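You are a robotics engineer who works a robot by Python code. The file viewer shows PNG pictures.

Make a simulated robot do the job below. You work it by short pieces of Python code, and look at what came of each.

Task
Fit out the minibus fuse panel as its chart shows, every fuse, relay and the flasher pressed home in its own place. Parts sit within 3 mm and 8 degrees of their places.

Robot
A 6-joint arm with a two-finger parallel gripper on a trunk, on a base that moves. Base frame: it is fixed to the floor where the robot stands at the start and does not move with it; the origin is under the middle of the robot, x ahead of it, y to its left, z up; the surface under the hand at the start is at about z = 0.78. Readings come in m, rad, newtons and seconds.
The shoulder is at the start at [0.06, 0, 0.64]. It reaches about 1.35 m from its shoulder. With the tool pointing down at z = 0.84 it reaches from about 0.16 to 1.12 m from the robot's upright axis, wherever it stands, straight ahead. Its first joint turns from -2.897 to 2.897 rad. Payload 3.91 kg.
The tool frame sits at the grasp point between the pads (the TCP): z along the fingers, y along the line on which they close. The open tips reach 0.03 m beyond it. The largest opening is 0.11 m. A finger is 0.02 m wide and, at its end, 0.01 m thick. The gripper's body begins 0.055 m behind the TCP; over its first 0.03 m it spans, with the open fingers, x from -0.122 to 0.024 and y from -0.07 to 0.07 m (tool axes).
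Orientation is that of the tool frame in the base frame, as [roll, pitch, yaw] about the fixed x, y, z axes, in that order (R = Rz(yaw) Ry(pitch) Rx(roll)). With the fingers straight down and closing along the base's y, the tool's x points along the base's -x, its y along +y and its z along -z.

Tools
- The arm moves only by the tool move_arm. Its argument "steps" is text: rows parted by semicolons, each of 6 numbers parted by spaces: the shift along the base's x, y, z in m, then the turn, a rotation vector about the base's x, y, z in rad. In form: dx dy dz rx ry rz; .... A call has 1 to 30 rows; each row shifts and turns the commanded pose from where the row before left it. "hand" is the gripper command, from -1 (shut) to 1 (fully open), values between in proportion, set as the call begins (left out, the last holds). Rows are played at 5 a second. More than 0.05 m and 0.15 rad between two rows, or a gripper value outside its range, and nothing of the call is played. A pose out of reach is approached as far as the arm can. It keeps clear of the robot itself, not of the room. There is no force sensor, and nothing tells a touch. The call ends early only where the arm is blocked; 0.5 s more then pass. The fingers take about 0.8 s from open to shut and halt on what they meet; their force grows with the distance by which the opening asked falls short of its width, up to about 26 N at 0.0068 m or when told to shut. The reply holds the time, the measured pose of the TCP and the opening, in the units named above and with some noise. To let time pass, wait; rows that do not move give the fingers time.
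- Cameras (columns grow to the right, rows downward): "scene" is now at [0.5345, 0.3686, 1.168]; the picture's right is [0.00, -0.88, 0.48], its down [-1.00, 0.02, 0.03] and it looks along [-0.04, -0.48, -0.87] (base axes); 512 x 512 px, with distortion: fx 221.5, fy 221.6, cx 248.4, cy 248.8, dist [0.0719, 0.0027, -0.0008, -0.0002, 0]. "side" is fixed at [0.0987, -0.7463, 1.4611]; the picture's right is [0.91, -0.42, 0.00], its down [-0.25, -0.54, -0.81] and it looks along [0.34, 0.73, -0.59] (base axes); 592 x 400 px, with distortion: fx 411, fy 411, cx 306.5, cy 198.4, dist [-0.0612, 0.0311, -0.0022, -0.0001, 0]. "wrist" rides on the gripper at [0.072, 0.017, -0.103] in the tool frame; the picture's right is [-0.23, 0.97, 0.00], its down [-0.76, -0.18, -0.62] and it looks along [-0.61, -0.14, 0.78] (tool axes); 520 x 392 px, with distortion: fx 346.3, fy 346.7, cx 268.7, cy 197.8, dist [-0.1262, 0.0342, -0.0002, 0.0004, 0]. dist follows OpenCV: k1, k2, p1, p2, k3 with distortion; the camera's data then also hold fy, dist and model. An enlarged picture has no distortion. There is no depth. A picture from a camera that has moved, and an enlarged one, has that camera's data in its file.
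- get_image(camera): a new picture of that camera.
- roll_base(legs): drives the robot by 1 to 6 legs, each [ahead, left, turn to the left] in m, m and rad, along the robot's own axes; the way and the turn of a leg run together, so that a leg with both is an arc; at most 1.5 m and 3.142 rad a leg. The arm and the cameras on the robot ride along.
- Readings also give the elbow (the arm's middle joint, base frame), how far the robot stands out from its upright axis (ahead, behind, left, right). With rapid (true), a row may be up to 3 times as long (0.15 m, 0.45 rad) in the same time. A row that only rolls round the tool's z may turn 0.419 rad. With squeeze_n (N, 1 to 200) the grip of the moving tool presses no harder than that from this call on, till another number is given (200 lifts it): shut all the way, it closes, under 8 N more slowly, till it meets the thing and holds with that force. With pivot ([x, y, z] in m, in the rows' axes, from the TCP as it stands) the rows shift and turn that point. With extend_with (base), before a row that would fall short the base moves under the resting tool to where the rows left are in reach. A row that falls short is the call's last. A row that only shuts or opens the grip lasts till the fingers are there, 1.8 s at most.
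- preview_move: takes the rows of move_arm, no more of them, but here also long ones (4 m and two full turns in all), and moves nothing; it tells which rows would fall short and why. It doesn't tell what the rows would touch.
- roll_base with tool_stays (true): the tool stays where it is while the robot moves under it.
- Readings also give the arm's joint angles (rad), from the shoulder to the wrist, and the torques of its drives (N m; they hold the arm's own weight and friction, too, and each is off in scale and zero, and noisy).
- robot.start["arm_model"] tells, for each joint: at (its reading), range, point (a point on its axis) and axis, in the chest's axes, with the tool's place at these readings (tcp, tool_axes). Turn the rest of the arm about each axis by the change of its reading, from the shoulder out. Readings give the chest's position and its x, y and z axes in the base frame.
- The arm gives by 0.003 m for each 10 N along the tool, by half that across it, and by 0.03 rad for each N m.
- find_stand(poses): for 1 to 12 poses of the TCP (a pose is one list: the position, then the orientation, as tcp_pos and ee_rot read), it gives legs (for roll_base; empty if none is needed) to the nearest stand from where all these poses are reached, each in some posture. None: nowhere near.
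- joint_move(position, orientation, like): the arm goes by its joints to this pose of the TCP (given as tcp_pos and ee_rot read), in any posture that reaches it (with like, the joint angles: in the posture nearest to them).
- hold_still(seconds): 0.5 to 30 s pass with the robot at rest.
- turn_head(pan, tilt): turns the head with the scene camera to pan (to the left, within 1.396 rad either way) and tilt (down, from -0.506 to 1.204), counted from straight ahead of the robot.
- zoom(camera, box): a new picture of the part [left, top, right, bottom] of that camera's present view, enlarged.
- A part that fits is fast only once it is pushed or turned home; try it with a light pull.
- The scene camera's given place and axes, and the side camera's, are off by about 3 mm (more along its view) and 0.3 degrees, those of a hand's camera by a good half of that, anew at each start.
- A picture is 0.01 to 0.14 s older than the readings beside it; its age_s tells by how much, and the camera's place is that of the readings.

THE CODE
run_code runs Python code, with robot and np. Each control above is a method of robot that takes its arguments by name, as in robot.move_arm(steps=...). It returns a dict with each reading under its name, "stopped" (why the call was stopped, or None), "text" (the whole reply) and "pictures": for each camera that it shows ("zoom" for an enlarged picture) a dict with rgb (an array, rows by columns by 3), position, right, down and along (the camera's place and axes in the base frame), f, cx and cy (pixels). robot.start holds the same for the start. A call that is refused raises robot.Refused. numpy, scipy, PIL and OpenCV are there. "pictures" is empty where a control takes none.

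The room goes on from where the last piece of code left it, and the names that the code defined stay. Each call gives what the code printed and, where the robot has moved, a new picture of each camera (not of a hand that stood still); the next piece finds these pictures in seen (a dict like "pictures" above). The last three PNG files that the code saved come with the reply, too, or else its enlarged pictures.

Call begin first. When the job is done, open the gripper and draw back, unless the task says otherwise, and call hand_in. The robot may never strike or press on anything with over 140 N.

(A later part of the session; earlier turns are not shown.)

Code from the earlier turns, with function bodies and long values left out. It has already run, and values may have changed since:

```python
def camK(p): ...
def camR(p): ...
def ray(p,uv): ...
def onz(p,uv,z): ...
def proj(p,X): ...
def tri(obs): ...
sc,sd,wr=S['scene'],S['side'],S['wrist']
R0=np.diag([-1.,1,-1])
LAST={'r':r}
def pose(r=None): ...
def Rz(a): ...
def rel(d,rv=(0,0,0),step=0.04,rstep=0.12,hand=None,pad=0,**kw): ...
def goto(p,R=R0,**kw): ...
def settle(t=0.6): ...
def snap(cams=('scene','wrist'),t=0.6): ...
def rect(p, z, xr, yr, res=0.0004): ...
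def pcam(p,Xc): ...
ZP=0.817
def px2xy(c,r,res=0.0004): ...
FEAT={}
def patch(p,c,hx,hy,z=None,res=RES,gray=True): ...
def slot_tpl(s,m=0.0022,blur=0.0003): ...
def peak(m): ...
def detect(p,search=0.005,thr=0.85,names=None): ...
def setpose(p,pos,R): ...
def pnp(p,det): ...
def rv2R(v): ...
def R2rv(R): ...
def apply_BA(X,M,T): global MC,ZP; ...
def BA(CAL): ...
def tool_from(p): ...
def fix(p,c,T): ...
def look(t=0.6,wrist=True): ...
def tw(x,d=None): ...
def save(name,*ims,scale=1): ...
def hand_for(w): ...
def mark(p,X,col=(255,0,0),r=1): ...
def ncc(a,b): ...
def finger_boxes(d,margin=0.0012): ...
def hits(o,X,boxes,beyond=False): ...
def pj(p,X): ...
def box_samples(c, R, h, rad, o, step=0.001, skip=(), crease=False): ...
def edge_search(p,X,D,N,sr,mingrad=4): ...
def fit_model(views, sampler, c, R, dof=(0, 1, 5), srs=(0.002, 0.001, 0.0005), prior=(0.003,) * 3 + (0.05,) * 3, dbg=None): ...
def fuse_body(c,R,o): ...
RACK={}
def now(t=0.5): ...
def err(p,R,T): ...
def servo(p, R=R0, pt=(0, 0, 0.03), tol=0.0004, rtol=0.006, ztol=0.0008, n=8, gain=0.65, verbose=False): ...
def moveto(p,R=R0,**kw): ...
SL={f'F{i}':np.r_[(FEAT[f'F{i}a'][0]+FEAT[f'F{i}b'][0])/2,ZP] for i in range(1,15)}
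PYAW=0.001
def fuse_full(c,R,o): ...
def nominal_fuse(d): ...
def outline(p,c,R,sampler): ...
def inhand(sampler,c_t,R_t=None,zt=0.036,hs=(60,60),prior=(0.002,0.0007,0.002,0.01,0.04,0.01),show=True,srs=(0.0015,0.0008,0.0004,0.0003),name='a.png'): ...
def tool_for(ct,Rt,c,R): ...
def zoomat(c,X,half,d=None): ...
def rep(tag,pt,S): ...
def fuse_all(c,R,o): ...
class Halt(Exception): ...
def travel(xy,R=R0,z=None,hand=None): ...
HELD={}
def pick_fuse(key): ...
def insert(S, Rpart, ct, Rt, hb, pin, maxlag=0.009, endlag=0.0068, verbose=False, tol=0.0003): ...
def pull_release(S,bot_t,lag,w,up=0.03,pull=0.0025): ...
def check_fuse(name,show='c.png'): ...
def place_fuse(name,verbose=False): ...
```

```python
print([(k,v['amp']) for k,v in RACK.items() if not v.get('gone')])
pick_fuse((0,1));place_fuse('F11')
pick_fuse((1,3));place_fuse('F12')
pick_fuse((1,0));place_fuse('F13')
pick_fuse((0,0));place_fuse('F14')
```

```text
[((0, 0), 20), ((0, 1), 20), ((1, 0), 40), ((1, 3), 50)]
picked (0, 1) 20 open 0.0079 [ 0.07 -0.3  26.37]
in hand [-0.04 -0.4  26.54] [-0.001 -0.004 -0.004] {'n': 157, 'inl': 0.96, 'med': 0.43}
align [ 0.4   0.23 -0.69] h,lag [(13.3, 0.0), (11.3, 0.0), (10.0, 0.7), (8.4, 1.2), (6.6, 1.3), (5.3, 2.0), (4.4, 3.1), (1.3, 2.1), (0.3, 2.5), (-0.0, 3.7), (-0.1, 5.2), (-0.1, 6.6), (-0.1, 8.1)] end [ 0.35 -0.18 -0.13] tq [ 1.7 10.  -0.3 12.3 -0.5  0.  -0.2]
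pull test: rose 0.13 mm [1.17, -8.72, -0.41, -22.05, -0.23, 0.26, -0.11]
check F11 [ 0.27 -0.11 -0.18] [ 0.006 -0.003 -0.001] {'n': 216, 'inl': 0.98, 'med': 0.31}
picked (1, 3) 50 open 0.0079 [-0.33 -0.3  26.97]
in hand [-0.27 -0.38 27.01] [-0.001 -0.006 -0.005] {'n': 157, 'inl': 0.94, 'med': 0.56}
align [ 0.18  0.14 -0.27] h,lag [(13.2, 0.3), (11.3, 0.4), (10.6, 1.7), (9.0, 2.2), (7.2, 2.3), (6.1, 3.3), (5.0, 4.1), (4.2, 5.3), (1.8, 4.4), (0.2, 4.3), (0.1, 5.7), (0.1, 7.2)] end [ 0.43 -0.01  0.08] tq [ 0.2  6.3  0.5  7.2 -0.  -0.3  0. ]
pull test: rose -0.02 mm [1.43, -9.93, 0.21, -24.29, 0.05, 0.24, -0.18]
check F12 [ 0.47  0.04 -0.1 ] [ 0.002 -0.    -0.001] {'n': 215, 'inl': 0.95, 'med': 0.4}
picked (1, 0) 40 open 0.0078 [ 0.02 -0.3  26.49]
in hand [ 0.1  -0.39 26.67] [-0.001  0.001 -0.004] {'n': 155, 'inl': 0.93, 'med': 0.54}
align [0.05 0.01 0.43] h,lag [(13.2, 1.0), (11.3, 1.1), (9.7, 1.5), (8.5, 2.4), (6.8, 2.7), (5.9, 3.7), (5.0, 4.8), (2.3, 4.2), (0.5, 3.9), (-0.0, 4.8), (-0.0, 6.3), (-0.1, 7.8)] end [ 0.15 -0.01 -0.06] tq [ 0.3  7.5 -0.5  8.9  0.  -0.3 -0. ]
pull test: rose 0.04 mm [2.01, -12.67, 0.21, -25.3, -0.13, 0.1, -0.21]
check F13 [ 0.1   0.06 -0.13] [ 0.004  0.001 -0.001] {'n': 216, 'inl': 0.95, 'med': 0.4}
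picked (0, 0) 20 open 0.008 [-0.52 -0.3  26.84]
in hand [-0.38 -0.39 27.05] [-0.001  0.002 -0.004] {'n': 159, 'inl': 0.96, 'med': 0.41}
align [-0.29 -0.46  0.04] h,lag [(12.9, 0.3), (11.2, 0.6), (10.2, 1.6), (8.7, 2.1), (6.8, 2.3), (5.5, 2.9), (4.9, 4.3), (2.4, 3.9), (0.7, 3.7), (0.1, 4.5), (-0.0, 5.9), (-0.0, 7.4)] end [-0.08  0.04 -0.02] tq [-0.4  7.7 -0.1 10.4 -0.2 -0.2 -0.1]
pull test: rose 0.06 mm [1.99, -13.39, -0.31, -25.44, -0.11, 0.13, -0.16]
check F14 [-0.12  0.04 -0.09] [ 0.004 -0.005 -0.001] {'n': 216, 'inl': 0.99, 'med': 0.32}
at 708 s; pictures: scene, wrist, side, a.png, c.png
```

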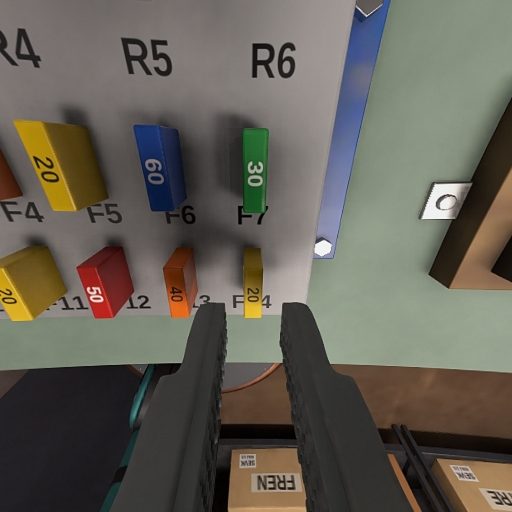

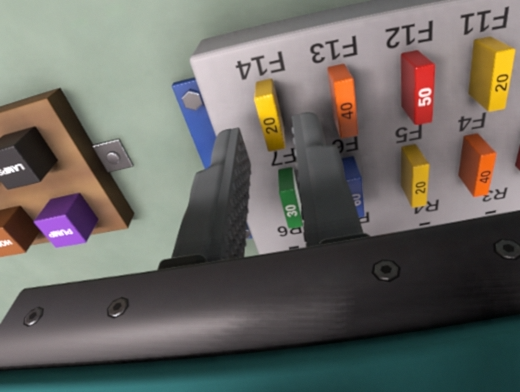

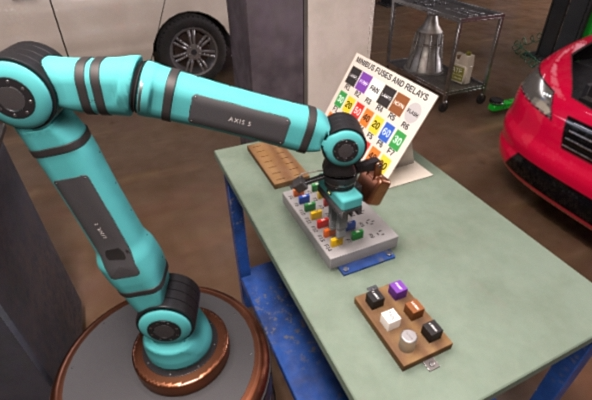

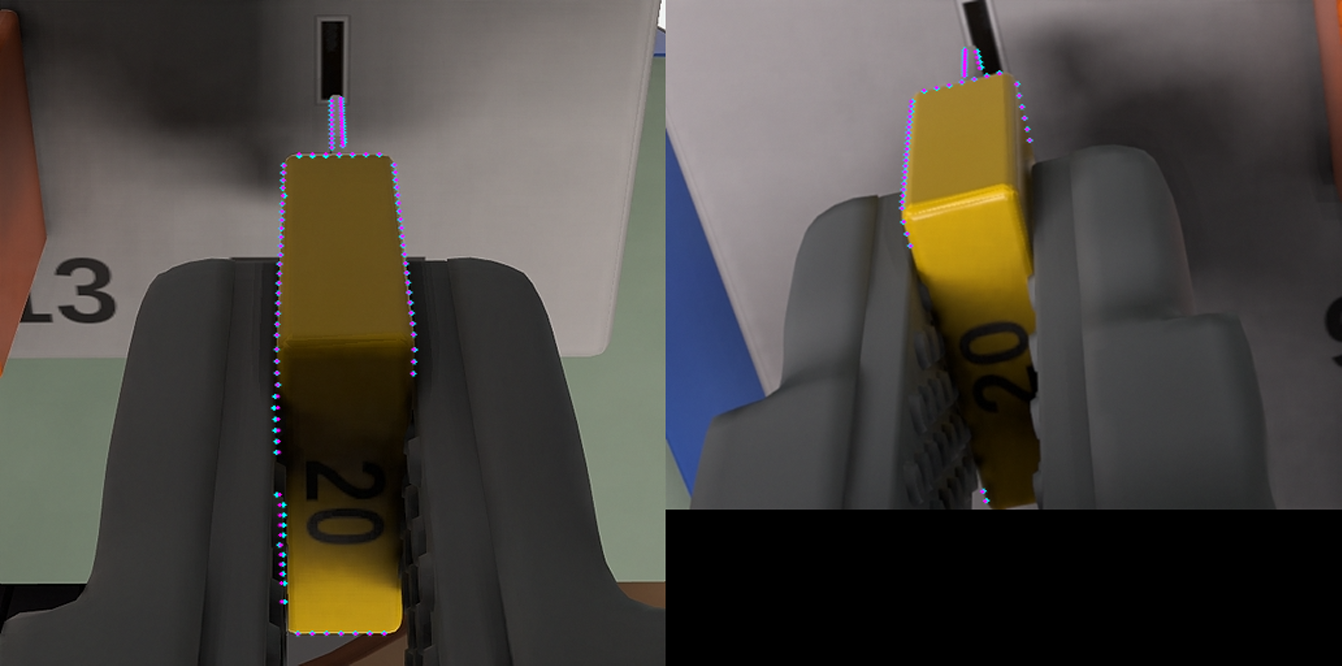

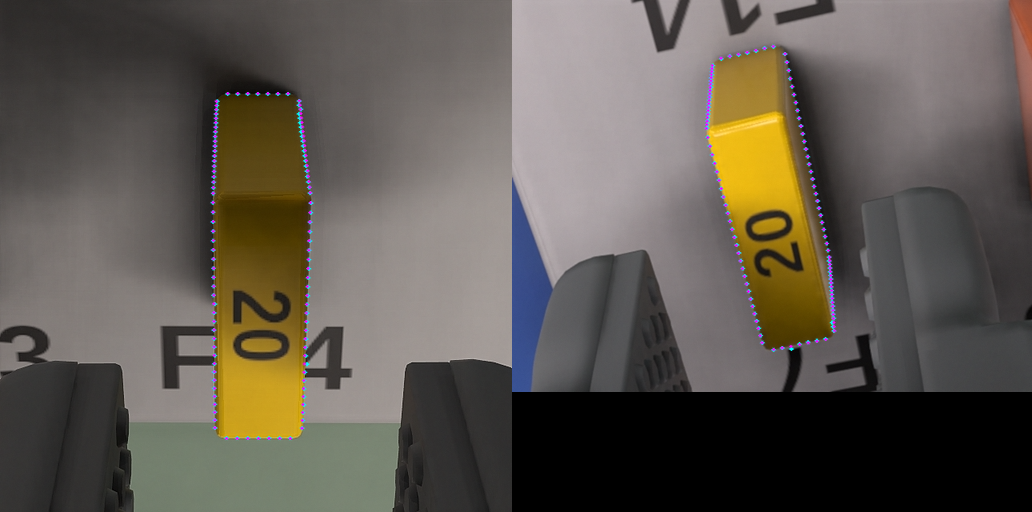

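```python
RR=[]
travel([0.47,-0.35],z=0.95,hand=hand_for(0.08));RR.append(look(1.0))
for p in ([0.44,-0.30,0.92],[0.45,-0.41,0.92],[0.48,-0.355,0.92]):
    moveto(p);RR.append(look(1.0))
save('a.png',np.vstack([np.hstack([rect(d[c],0.823,(0.41,0.55),(-0.46,-0.25),0.00033) for c in('scene','wrist')]) for d in RR[:3]]))
```

```text
at 718 s; pictures: scene, wrist, side, a.png
```

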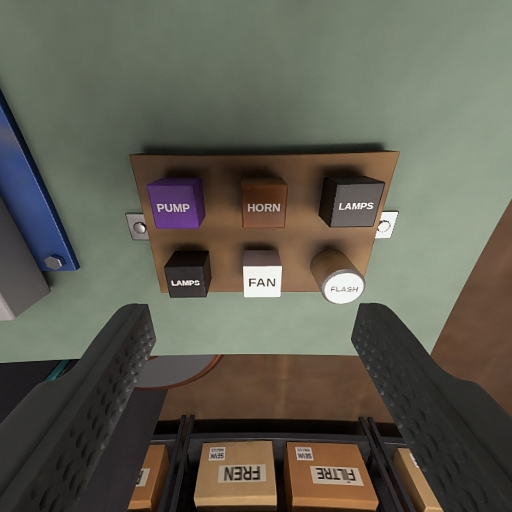

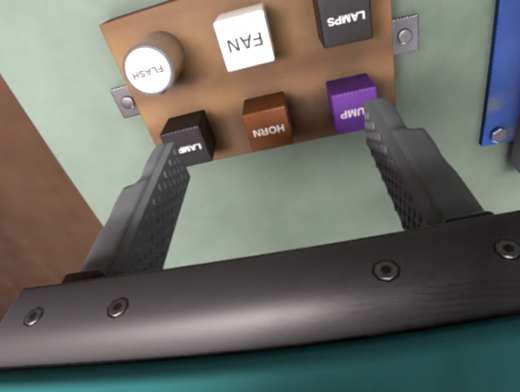

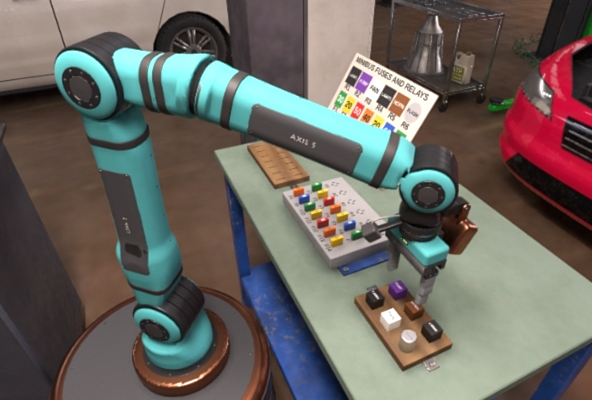

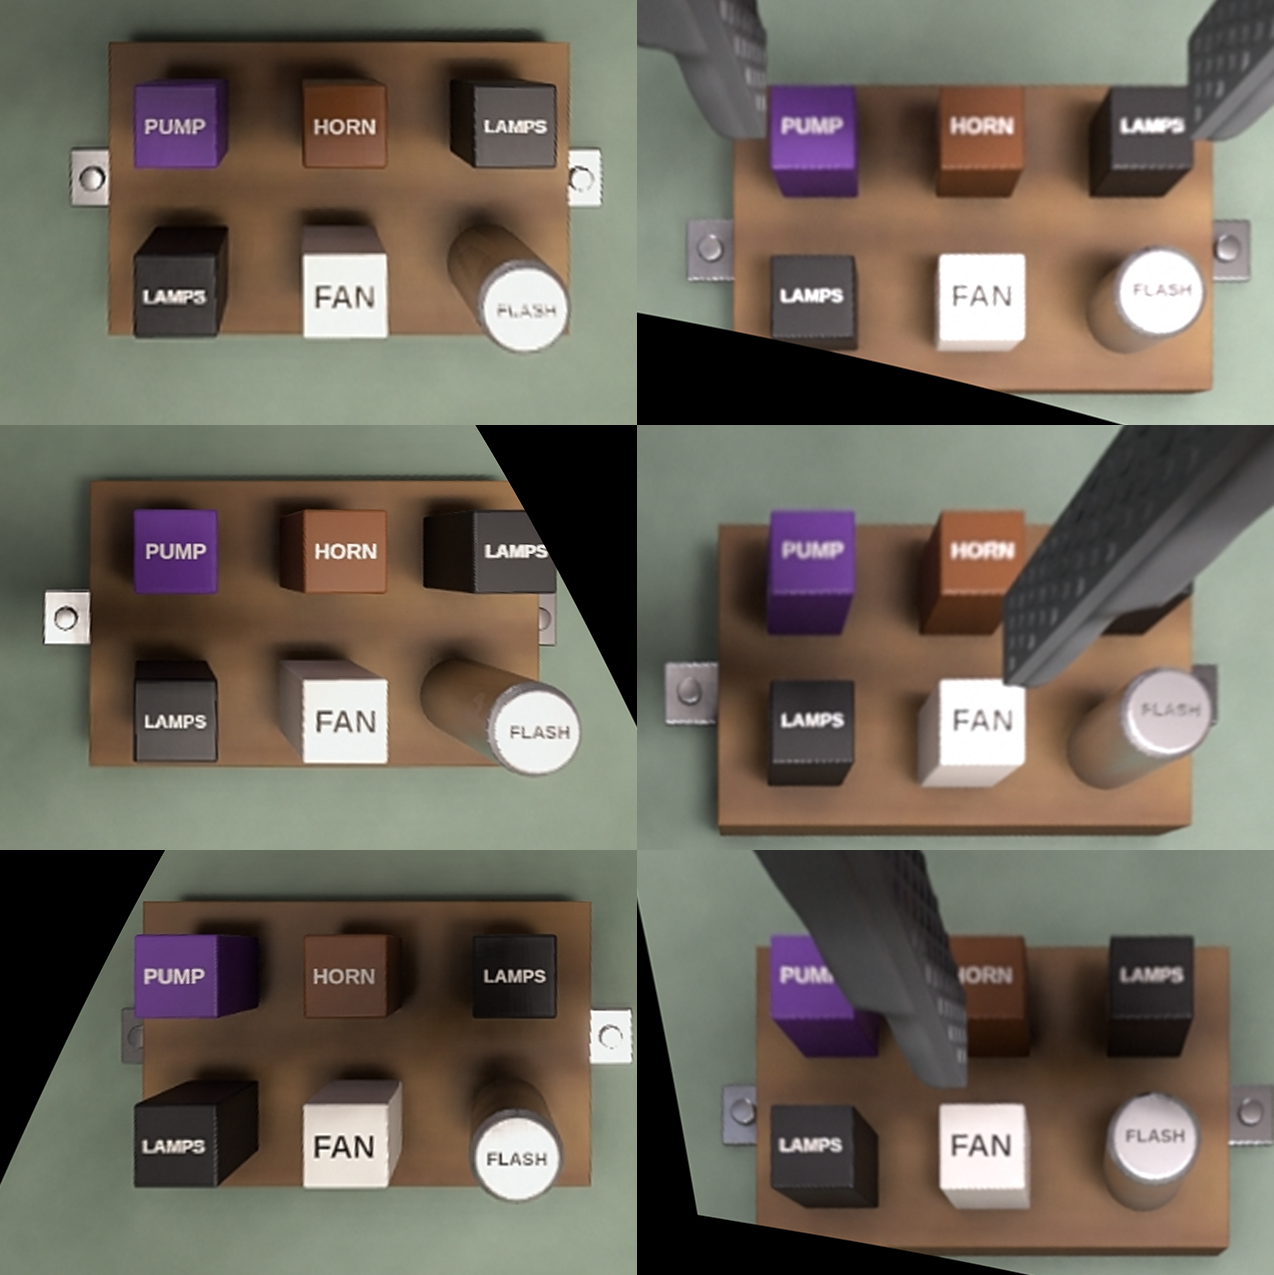

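```python
REL={'PUMP':(0.508,-0.308),'HORN':(0.508,-0.364),'LAMPS2':(0.508,-0.42),'LAMPS1':(0.452,-0.308),'FAN':(0.452,-0.364),'FLASH':(0.452,-0.42)}
for k,c in REL.items():
    out=[]
    for d in RR:
        zs=np.arange(0.818,0.845,0.0002);sc_=[ncc(patch(d['scene'],c,0.005,0.011,z)[0],patch(d['wrist'],c,0.005,0.011,z)[0]) for z in zs]
        out.append((round(zs[np.argmax(sc_)],4),round(max(sc_),2)))
    print(k,out)
views=[(d[c],finger_boxes(d)) for d in RR for c in('scene','wrist')]
for hh in(0.0138,0.014,0.0142):
  RH=np.array([hh,hh,0.0125])
  for k,c0 in REL.items():
    if k=='FLASH':continue
    c,R,inf=fit_model(views,lambda c,R,o:box_samples(c,R,RH,0.0008,o),[*c0,0.823-0.0125],np.eye(3),dof=(0,1,2,5),srs=(0.002,0.001,0.0006))
    print(hh,k,c,R2rv(R)[2].round(3),inf)
```

```text
PUMP [(0.8234, 0.85), (0.8236, 0.83), (0.8234, 0.65), (0.8236, 0.73)]
HORN [(0.8236, 0.83), (0.8236, 0.82), (0.8236, 0.69), (0.8238, 0.89)]
LAMPS2 [(0.8234, 0.88), (0.818, 0.24), (0.8236, 0.84), (0.8236, 0.75)]
LAMPS1 [(0.8236, 0.96), (0.8236, 0.9), (0.8236, 0.96), (0.8236, 0.97)]
FAN [(0.8234, 0.93), (0.8236, 0.94), (0.8236, 0.97), (0.8236, 0.97)]
FLASH [(0.8318, 0.85), (0.8316, 0.83), (0.8316, 0.9), (0.8318, 0.9)]
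0.0138 PUMP [ 0.5084 -0.3078  0.8104] 0.007 {'n': 964, 'inl': 0.77, 'med': 0.95}
0.0138 HORN [ 0.5086 -0.3639  0.8097] -0.001 {'n': 1049, 'inl': 0.72, 'med': 1.25}
0.0138 LAMPS2 [ 0.5082 -0.4198  0.8108] 0.004 {'n': 873, 'inl': 0.86, 'med': 0.83}
0.0138 LAMPS1 [ 0.4524 -0.3077  0.8108] 0.001 {'n': 1029, 'inl': 0.87, 'med': 0.73}
0.0138 FAN [ 0.4524 -0.3639  0.8109] 0.004 {'n': 1141, 'inl': 0.81, 'med': 0.9}
0.014 PUMP [ 0.5084 -0.3077  0.8103] 0.006 {'n': 1005, 'inl': 0.82, 'med': 0.83}
0.014 HORN [ 0.5085 -0.3638  0.8099] -0.007 {'n': 1064, 'inl': 0.69, 'med': 1.22}
0.014 LAMPS2 [ 0.5083 -0.4199  0.8105] -0.004 {'n': 897, 'inl': 0.93, 'med': 0.79}
0.014 LAMPS1 [ 0.4523 -0.3077  0.8106] -0.001 {'n': 1069, 'inl': 0.95, 'med': 0.66}
0.014 FAN [ 0.4524 -0.3639  0.8106] 0.003 {'n': 1170, 'inl': 0.88, 'med': 0.77}
0.0142 PUMP [ 0.5085 -0.3076  0.8101] 0.006 {'n': 1010, 'inl': 0.66, 'med': 1.38}
0.0142 HORN [ 0.5089 -0.3639  0.8093] -0.012 {'n': 1064, 'inl': 0.58, 'med': 1.53}
0.0142 LAMPS2 [ 0.5084 -0.42    0.8103] -0.006 {'n': 887, 'inl': 0.76, 'med': 1.19}
0.0142 LAMPS1 [ 0.4522 -0.3076  0.8103] 0.0 {'n': 1082, 'inl': 0.76, 'med': 1.08}
0.0142 FAN [ 0.4524 -0.3639  0.8104] 0.004 {'n': 1163, 'inl': 0.71, 'med': 1.22}
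at 718 s; pictures: none, as the robot has not moved
```

```python
RH=np.array([0.014,0.014,0.0125]);RRAD=0.0008;RGD=0.015;ZRK=0.7981
REL={'PUMP':(0.5084,-0.3078),'HORN':(0.5084,-0.3639),'LAMPS2':(0.5083,-0.4199),'LAMPS1':(0.4524,-0.3078),'FAN':(0.4524,-0.3639),'FLASH':(0.4524,-0.4199)}
def pick_relay(key,hz=0.0125,gd=RGD,w=0.040,wr=(0.026,0.0295)):
    c=np.r_[REL[key],ZRK+hz];g=np.r_[c[:2]+[0,0.0003],ZRK+2*hz-gd+0.03]
    travel(g,hand=hand_for(w),z=0.93)
    moveto(g+[0,0,gd+0.006],step=0.02);servo(g+[0,0,gd+0.006],tol=0.0008,ztol=0.002,rtol=0.01)
    moveto(g,step=0.007);T,ep,er,k=servo(g,tol=0.0005,ztol=0.0008,rtol=0.004)
    if np.abs(ep).max()>0.001:raise Halt(f'pick pose off {ep}')
    rel([0,0,0],hand=-1,pad=2);T=now(0.5);op=LAST['r']['opening']
    if not wr[0]<op<wr[1]:raise Halt(f'opening {op}')
    ct=T[1].T@(c-T[0]);ct[1]=-0.0003
    HELD.clear();HELD.update(ct=ct,Rt=R0.T@rv2R([0,-R2rv(T[1]@R0.T)[1],0]),name=key,T=T)
    rel([0,0,0.018],step=0.004);T1=now(0.5)
    if T1[0][2]-T[0][2]<0.016:raise Halt('lift lag')
    print('picked',key,'open',op,np.round(ct*1000,2))
pick_relay('LAMPS1')
rel([0,0,0.06],step=0.02);rel([-0.03,0.0,0])
d=look(0.8);z1=zoomat('scene',np.r_[REL['LAMPS1'],ZRK],43)
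rp=patch(z1,REL['LAMPS1'],0.02,0.02,ZRK,res=0.0001,gray=False)[0]
a=zoomat('scene',tw([0,0,0.036]),80);b=zoomat('wrist',tw([0,0,0.036]),80)
s_=zoomat('side',tw([0,0,0.04]),49,dict(d,side=seen['side'])) if False else None
u=proj(sd,tw([0,0,0.04]))[0];s_=robot.zoom(camera='side',box=[int(u[0]-45),int(u[1]-30),int(u[0]+45),int(u[1]+30)])['pictures']['zoom']
save('a.png',a,b,scale=1.4);save('b.png',np.clip(rp,0,255),s_,scale=1.5)
```

```text
picked LAMPS1 open 0.0268 [ 0.07 -0.3  27.53]
at 739 s; pictures: scene, wrist, side, a.png, b.png
```

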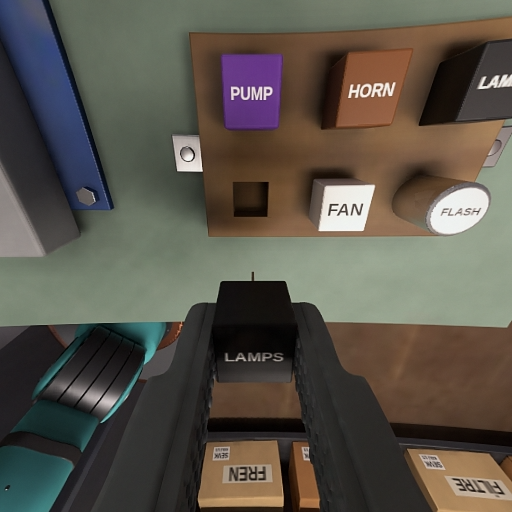

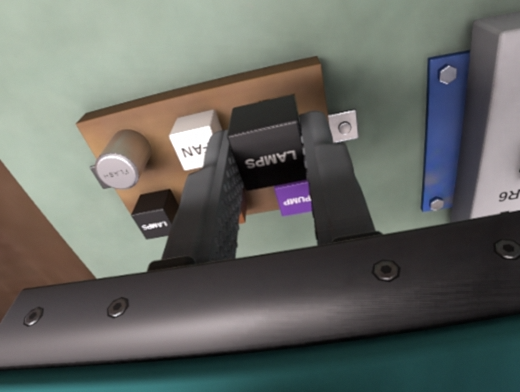

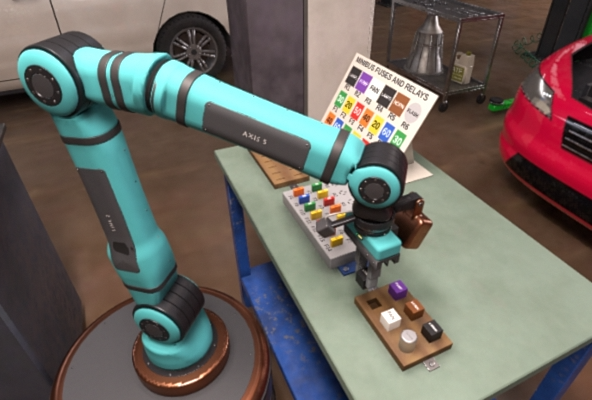

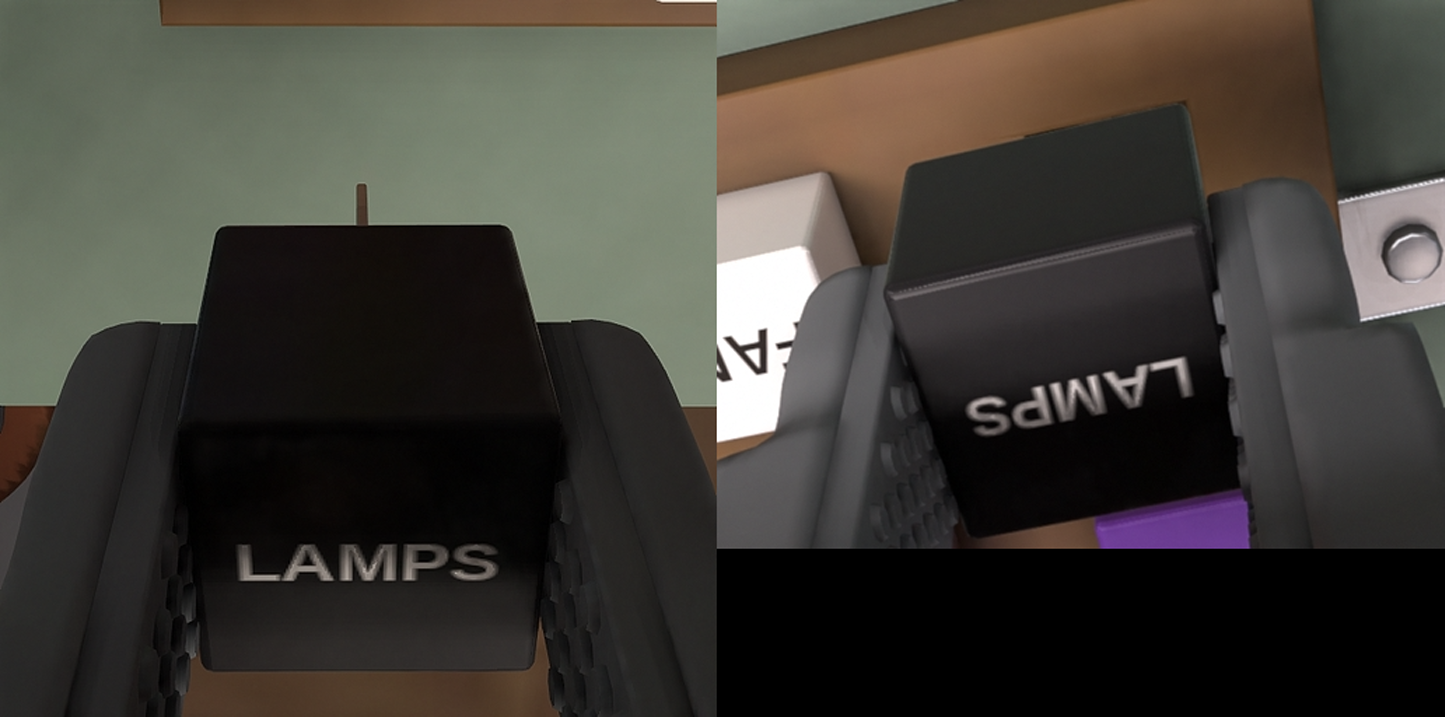

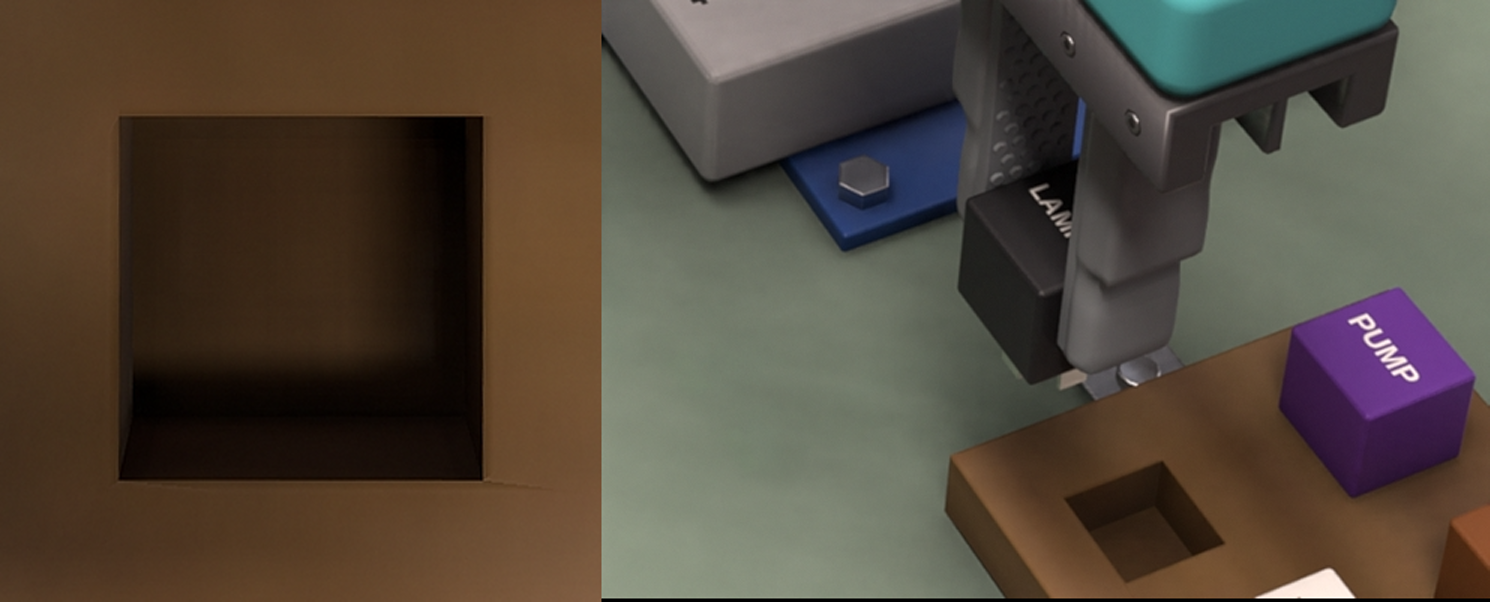

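```python
ZT=0.93
for i in range(1,6):SL[f'R{i}']=np.r_[(FEAT[f'R{i}l'][0]+FEAT[f'R{i}r'][0])/2,ZP]
SL['R6']=np.r_[0.5663,np.mean([FEAT['R6'+s][0][1] for s in 'lrb']),ZP]
def relay_all(c,R,o):return box_samples(c,R,RH,RRAD,o)
S=SL['R1'];travel(S);moveto(S+[0,0,0.064],step=0.015)
ct,Rt,inf,(c,R)=inhand(relay_all,HELD['ct'],HELD['Rt'],zt=0.030,hs=(84,84),prior=(0.002,0.0007,0.002,0.002,0.001,0.002))
print('in hand',np.round(ct*1000,2),np.round(R2rv(R0@Rt),3),inf)
z=zoomat('scene',c+R@[0.0113,0,-0.02],43)
pts=[c+R@[0.0113,s*0.0012,-0.0125-L] for L in(0.009,0.010,0.011,0.012) for s in(-1,1)]
u=proj(sd,tw([0,0,0.04]))[0];s_=robot.zoom(camera='side',box=[int(u[0]-45),int(u[1]-30),int(u[0]+45),int(u[1]+30)])['pictures']['zoom']
save('b.png',mark(z,pts),s_,scale=1.4)
```

```text
in hand [ 0.16 -0.33 27.42] [ 0.001  0.023 -0.002] {'n': 211, 'inl': 0.82, 'med': 0.7}
at 744 s; pictures: scene, wrist, side, a.png, b.png
```

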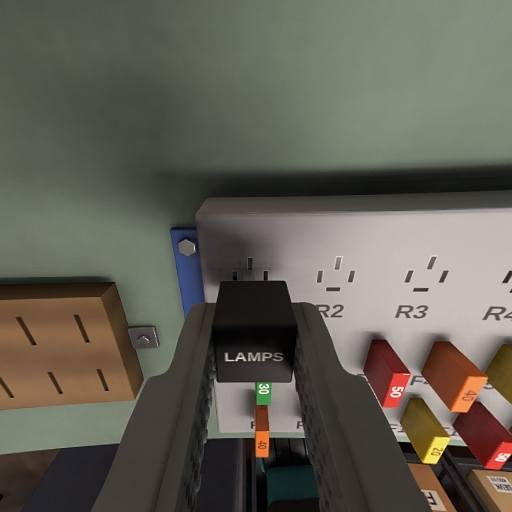

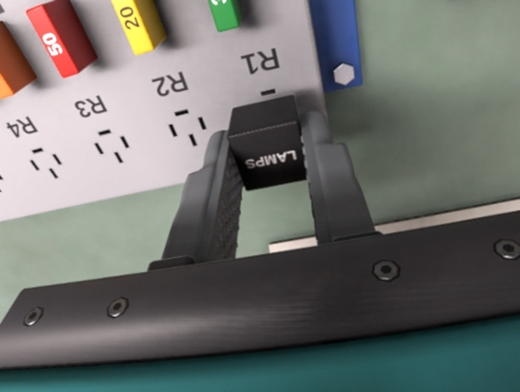

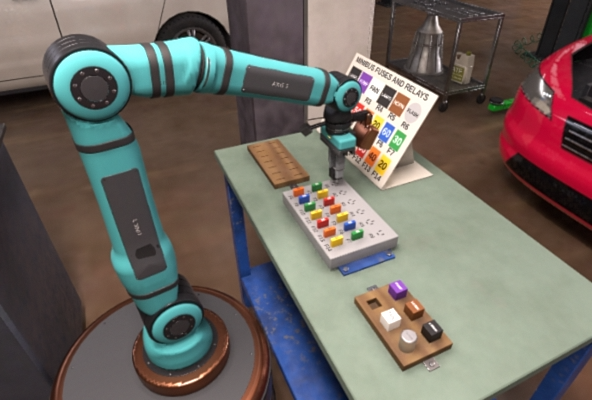

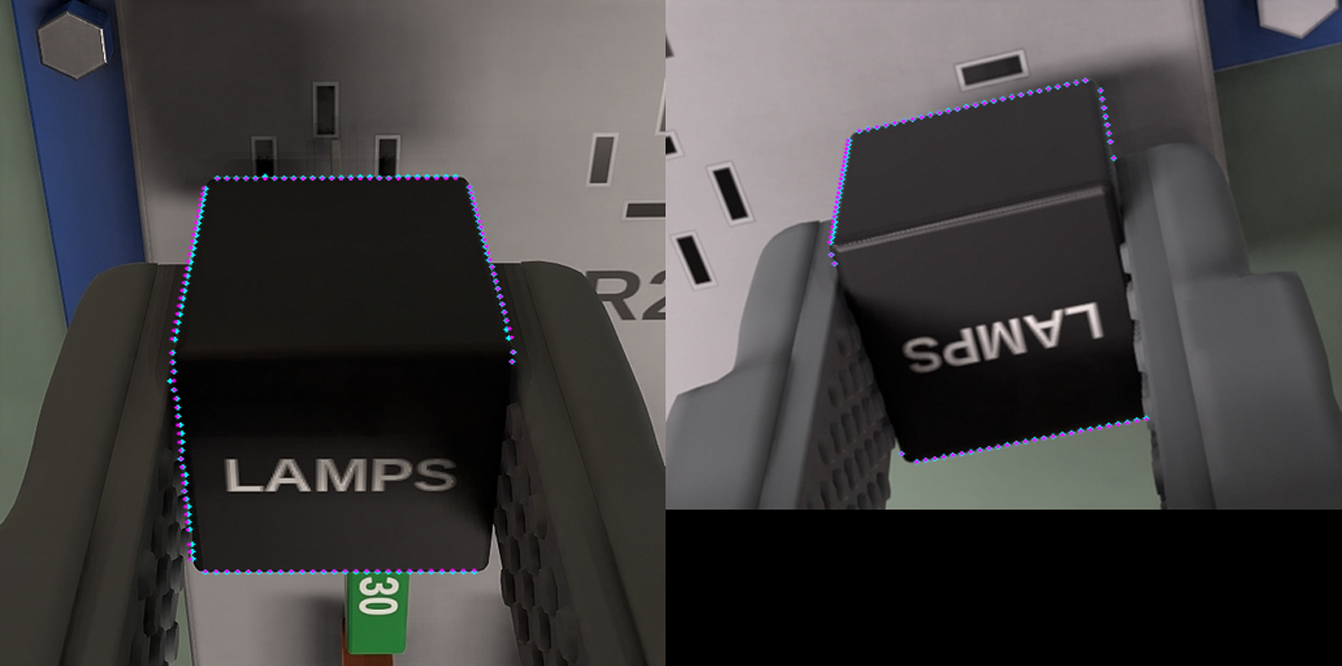

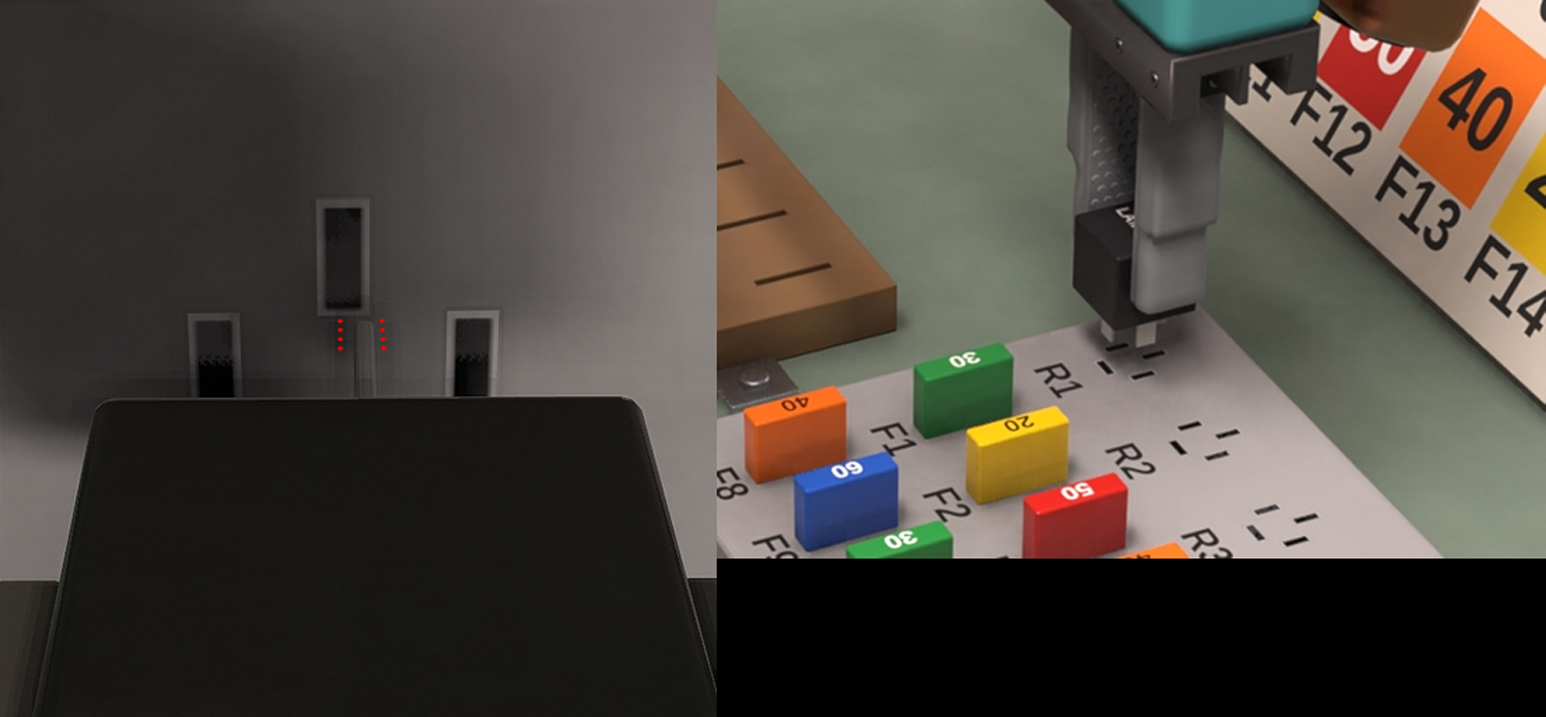

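```python
def inhand(sampler,c_t,R_t=None,zt=0.036,hs=(60,60),prior=(0.002,0.0007,0.002,0.01,0.04,0.01),show=True,srs=(0.0015,0.0008,0.0004,0.0003),name='a.png',dof=(0,1,2,3,5),pics=None):
    if pics is None:
        d=look(0.6);a=zoomat('scene',tw([0,0,zt]),hs[0]);b=zoomat('wrist',tw([0,0,zt]),hs[1]);PIC[:]=[d,a,b]
    else:d,a,b=pics
    P,Rt=d['T'];R_t=R0.T if R_t is None else R_t;dbg=[];fb=finger_boxes(d,0.0003)
    fb=[(cc,RR,h-np.array([0,0.0008,0])) for cc,RR,h in fb]
    c,R,inf=fit_model([(a,fb),(b,fb)],sampler,P+Rt@c_t,Rt@R_t,dof=dof,srs=srs,prior=prior,dbg=dbg)
    if show:save(name,*dbg,scale=1.3)
    return Rt.T@(c-P),Rt.T@R,inf,(c,R)
PIC=[]
inhand(relay_all,HELD['ct'],HELD['Rt'],zt=0.030,hs=(84,84),show=False)
for hz in(0.0123,0.0125,0.0127,0.0129):
  for rad in (0.0006,0.0008,0.001,0.0012):
    hh=np.array([0.014,0.014,hz])
    ct,Rt,inf,_=inhand(lambda c,R,o:box_samples(c,R,hh,rad,o),HELD['ct'],HELD['Rt'],pics=PIC,show=False,prior=(0.002,0.0007,0.002,0.003,0.001,0.003))
    Tg=HELD['T'];print(hz,rad,np.round(ct*1000,2),np.round(R2rv(R0@Rt),3),inf,'rack top/bottom',np.round((Tg[0]+Tg[1]@ct)[2]+np.array([hz,-hz]),4))
```

```text
0.0123 0.0006 [ 0.27 -0.2  27.24] [-0.005  0.006 -0.002] {'n': 176, 'inl': 0.84, 'med': 0.61} rack top/bottom [0.8232 0.7986]
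0.0123 0.0008 [ 0.36 -0.39 27.18] [ 0.004  0.006 -0.004] {'n': 187, 'inl': 0.88, 'med': 0.77} rack top/bottom [0.8233 0.7987]
0.0123 0.001 [ 0.4  -0.4  27.09] [ 0.003  0.006 -0.009] {'n': 175, 'inl': 0.83, 'med': 0.93} rack top/bottom [0.8233 0.7987]
0.0123 0.0012 [ 0.25 -0.4  26.91] [ 0.001  0.006 -0.007] {'n': 164, 'inl': 0.83, 'med': 0.5} rack top/bottom [0.8235 0.7989]
0.0125 0.0006 [ 0.2  -0.23 27.41] [-0.     0.006 -0.   ] {'n': 182, 'inl': 0.91, 'med': 0.61} rack top/bottom [0.8232 0.7982]
0.0125 0.0008 [ 0.2  -0.38 27.43] [0.007 0.006 0.001] {'n': 206, 'inl': 0.85, 'med': 0.7} rack top/bottom [0.8232 0.7982]
0.0125 0.001 [ 0.3  -0.38 27.25] [ 0.     0.006 -0.007] {'n': 190, 'inl': 0.88, 'med': 0.75} rack top/bottom [0.8234 0.7984]
0.0125 0.0012 [ 0.32 -0.4  27.17] [ 0.002  0.006 -0.008] {'n': 188, 'inl': 0.86, 'med': 0.68} rack top/bottom [0.8235 0.7985]
0.0127 0.0006 [ 0.21 -0.19 27.54] [-0.003  0.006 -0.002] {'n': 180, 'inl': 0.9, 'med': 0.83} rack top/bottom [0.8233 0.7979]
0.0127 0.0008 [ 0.21 -0.33 27.47] [ 0.001  0.006 -0.002] {'n': 207, 'inl': 0.86, 'med': 0.65} rack top/bottom [0.8234 0.798 ]
0.0127 0.001 [ 0.21 -0.36 27.43] [ 0.     0.006 -0.002] {'n': 205, 'inl': 0.93, 'med': 0.48} rack top/bottom [0.8234 0.798 ]
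0.0127 0.0012 [ 0.26 -0.4  27.34] [ 0.     0.006 -0.006] {'n': 198, 'inl': 0.89, 'med': 0.63} rack top/bottom [0.8235 0.7981]
0.0129 0.0006 [ 0.26 -0.2  27.78] [-0.003  0.006 -0.001] {'n': 155, 'inl': 0.81, 'med': 0.7} rack top/bottom [0.8233 0.7975]
0.0129 0.0008 [ 0.23 -0.28 27.66] [-0.003  0.006 -0.003] {'n': 206, 'inl': 0.72, 'med': 1.0} rack top/bottom [0.8234 0.7976]
0.0129 0.001 [ 0.2  -0.37 27.54] [ 0.     0.006 -0.005] {'n': 205, 'inl': 0.96, 'med': 0.73} rack top/bottom [0.8235 0.7977]
0.0129 0.0012 [ 0.2  -0.41 27.49] [ 0.001  0.006 -0.002] {'n': 207, 'inl': 0.94, 'med': 0.44} rack top/bottom [0.8235 0.7977]
at 745 s; pictures: scene, wrist, side, 1854_zoom.png, 1855_zoom.png
```

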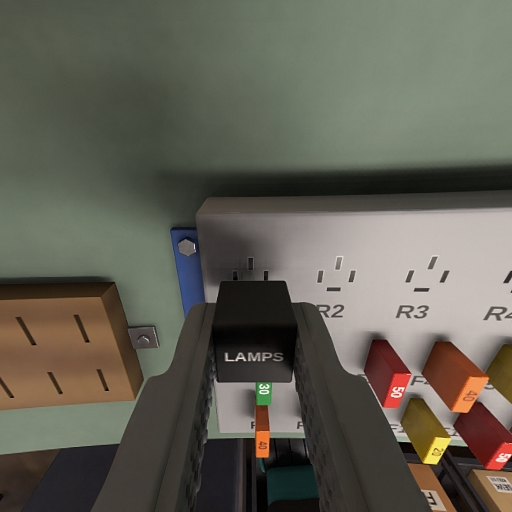

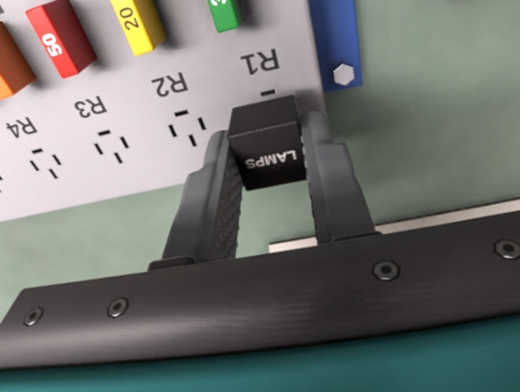

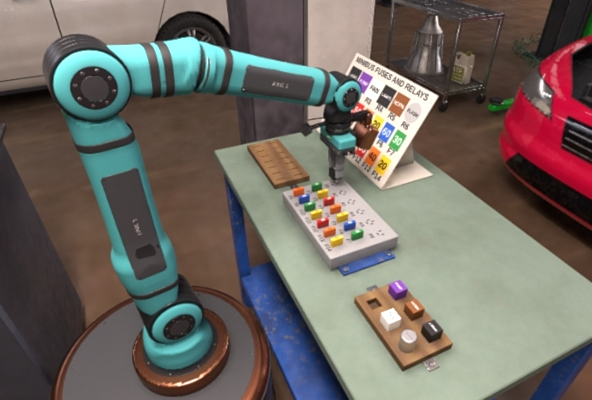

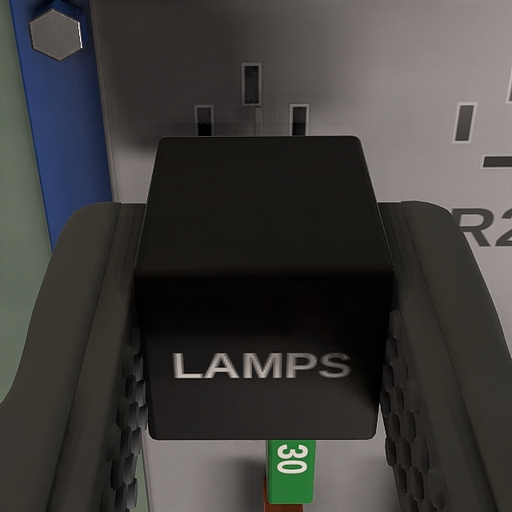

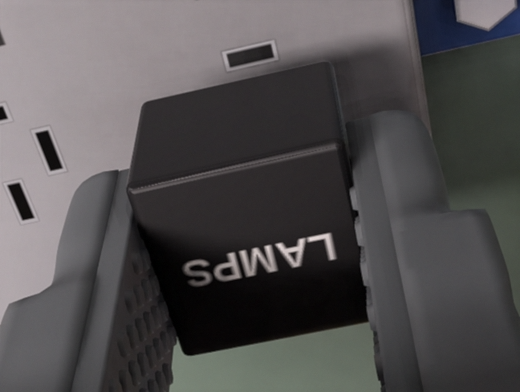

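```python
RH=np.array([0.014,0.014,0.01275]);RRAD=0.001;ZRK=0.7979;RPIN=0.0115
ct,Rt,inf,_=inhand(relay_all,HELD['ct'],HELD['Rt'],pics=PIC,show=False,prior=(0.002,0.0007,0.002,0.002,0.001,0.002))
print(np.round(ct*1000,2),np.round(R2rv(R0@Rt),3),inf)
bot_t,lag=insert(SL['R1'],Rz(PYAW),ct,Rt,RH[2],RPIN,verbose=True,maxlag=0.011,endlag=0.008)
ct2,Rt2,inf,(c,R)=inhand(relay_all,ct,Rt,zt=0.030,hs=(84,84),prior=(0.002,0.0007,0.002,0.002,0.001,0.002))
print(np.round(ct2*1000,2),inf,'base vs panel',np.round((c-SL['R1']-[0,0,RH[2]])*1000,2))
```

```text
[ 0.21 -0.36 27.45] [ 0.     0.006 -0.002] {'n': 205, 'inl': 0.94, 'med': 0.43}
[ 0.75 -0.23 11.2 ] -0.2 [-4.6  2.6  1.4] [-0.1  0.3 -0.3 -0.2 -0.  -0.   0. ]
[0.04 0.03 9.74] 0.33 [0.5 0.3 1.8] [ 1.1  1.  -0.3  1.9 -0.6  0.2  0. ]
[0.05 0.16 8.51] 1.11 [-3.4  1.3  1.4] [ 1.   1.6 -0.   2.2 -0.3  0.   0.1]
[0.03 0.07 7.12] 1.72 [-0.5  1.6  1.6] [ 0.9  3.1 -0.2  3.1 -0.6  0.2  0.1]
[0.03 0.11 6.32] 2.92 [0.1 1.6 1.6] [ 1.7  3.4 -0.   3.6 -0.7  0.2  0. ]
[0.05 0.11 5.41] 4.01 [-0.   1.3  1.6] [ 0.6  5.1 -0.9  5.8 -0.7  0.2  0.1]
[0.06 0.11 4.8 ] 5.4 [-0.   1.2  1.6] [ 1.5  7.3 -1.2  7.3 -0.8  0.2  0. ]
[0.04 0.09 1.72] 4.31 [-0.3  1.5  1.6] [ 1.   5.5 -0.   7.6 -0.7  0.2  0. ]
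[0.06 0.09 0.1 ] 4.2 [-0.3  1.2  1.6] [ 1.3  5.9 -0.4  7.7 -0.7  0.3  0. ]
[0.08 0.13 0.07] 5.67 [-0.9  2.2  1.7] [ 0.1  9.2 -0.5  9.3 -0.1  0.2 -0. ]
[0.07 0.15 0.08] 7.17 [0.5 2.3 1.6] [ 1.  10.2 -0.1 11.  -0.6  0.2  0. ]
[0.08 0.1  0.07] 8.67 [-0.2  2.2  1.5] [-0.1 11.4 -0.2 11.8 -0.2  0.   0. ]
align [0.08 0.49 0.1 ] h,lag [(11.2, -0.2), (9.7, 0.3), (8.5, 1.1), (7.1, 1.7), (6.3, 2.9), (5.4, 4.0), (4.8, 5.4), (1.7, 4.3), (0.1, 4.2), (0.1, 5.7), (0.1, 7.2), (0.1, 8.7)] end [0.08 0.1  0.07] tq [-0.1 11.4 -0.2 11.8 -0.2  0.   0. ]
[ 0.22 -0.27 27.45] {'n': 197, 'inl': 0.91, 'med': 0.33} base vs panel [0.09 0.19 0.07]
at 770 s; pictures: scene, wrist, side, a.png
```

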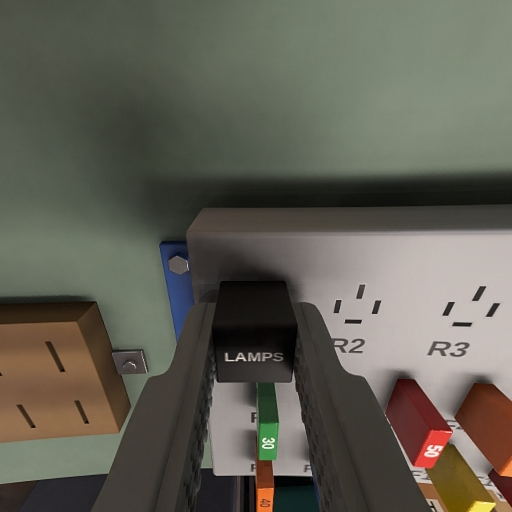

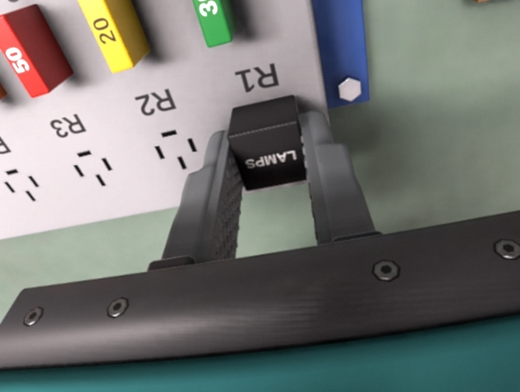

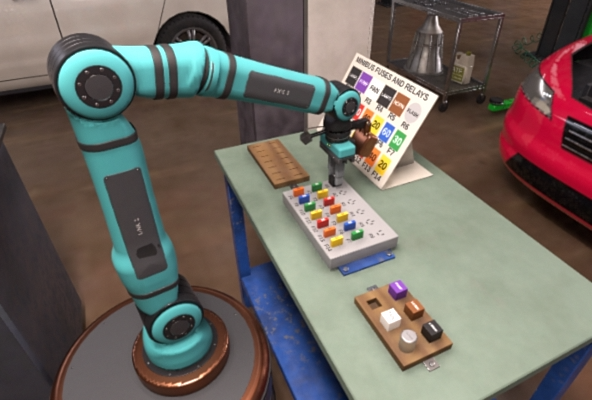

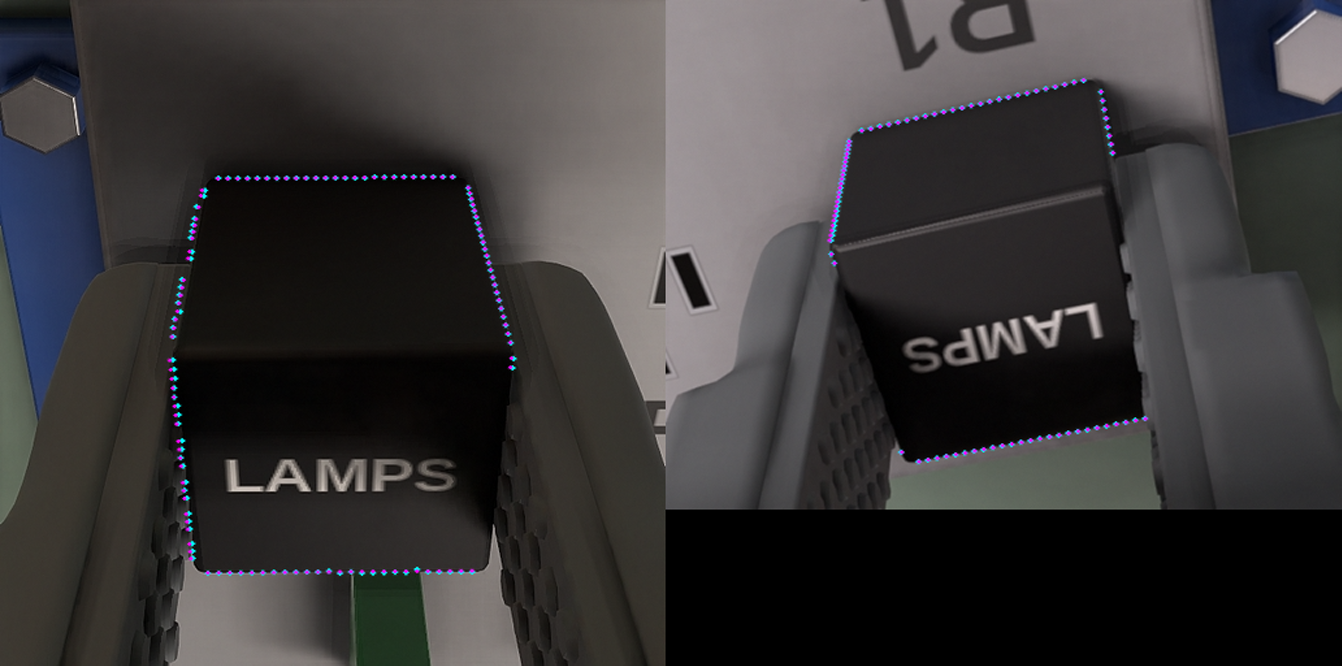

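```python
def check_relay(name,show='c.png'):
    d=look(0.6);c0=SL[name]+[0,0,RH[2]];a=zoomat('scene',c0,62);b=zoomat('wrist',c0,72);dbg=[];fb=finger_boxes(d)
    c,R,inf=fit_model([(a,fb),(b,fb)],relay_all,c0,Rz(PYAW),dof=(0,1,2,3,5),srs=(0.0015,0.0008,0.0004),prior=(0.002,0.002,0.002,0.02,0.01,0.02),dbg=dbg)
    if show:save(show,*dbg)
    print('check',name,np.round((c-c0)*1000,2),np.round(R2rv(R),3),inf)
    if np.abs(c-c0).max()>0.0009:raise Halt('check')
RCH={'R1':'LAMPS','R2':'PUMP','R3':'FAN','R4':'LAMPS','R5':'HORN'}
def place_relay(name,verbose=False):
    assert HELD['name'].startswith(RCH[name])
    S=SL[name];travel(S);moveto(S+[0,0,0.082],step=0.015);servo(S+[0,0,0.082],tol=0.0012,ztol=0.003,rtol=0.01);moveto(S+[0,0,0.064],step=0.01)
    ct,Rt,inf,_=inhand(relay_all,HELD['ct'],HELD['Rt'],zt=0.030,hs=(84,84),prior=(0.002,0.0007,0.002,0.002,0.001,0.002))
    print('in hand',np.round(ct*1000,2),np.round(R2rv(R0@Rt),3),inf)
    if np.abs(ct-HELD['ct']).max()>0.0012 or inf['inl']<0.7 or np.abs(R2rv(R0@Rt)).max()>0.015:raise Halt('in-hand odd')
    bot_t,lag=insert(S,Rz(PYAW),ct,Rt,RH[2],RPIN,verbose=verbose,maxlag=0.011,endlag=0.008)
    pull_release(S,bot_t,lag,0.034,up=0.035);check_relay(name)
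pull_release(SL['R1'],bot_t,lag,0.034,up=0.035);check_relay('R1','b.png')
pick_relay('PUMP',hz=RH[2]);place_relay('R2')
```

```text
pull test: rose 0.03 mm [0.82, -24.29, -0.14, -24.78, 0.01, 0.19, -0.02]
check R1 [ 0.03  0.15 -0.05] [-0.005  0.     0.001] {'n': 292, 'inl': 0.84, 'med': 0.54}
picked PUMP open 0.0265 [-0.46 -0.3  27.54]
in hand [-0.48 -0.38 27.23] [ 0.003 -0.003 -0.001] {'n': 203, 'inl': 0.96, 'med': 0.59}
align [ 0.   -0.04 -0.07] h,lag [(11.4, -0.2), (9.9, 0.4), (8.5, 1.0), (7.2, 1.6), (6.3, 2.7), (5.4, 3.8), (4.5, 4.9), (1.5, 3.9), (0.2, 4.2), (0.2, 5.6), (0.0, 7.0), (0.0, 8.4)] end [0.25 0.05 0.  ] tq [ 1.9 13.3 -0.6 12.2 -0.9 -0.4  0. ]
pull test: rose 0.1 mm [2.68, -19.95, 0.17, -23.75, -0.65, -0.45, -0.07]
check R2 [0.2  0.1  0.03] [ 0.003 -0.     0.005] {'n': 292, 'inl': 0.98, 'med': 0.49}
at 822 s; pictures: scene, wrist, side, b.png, a.png, c.png
```

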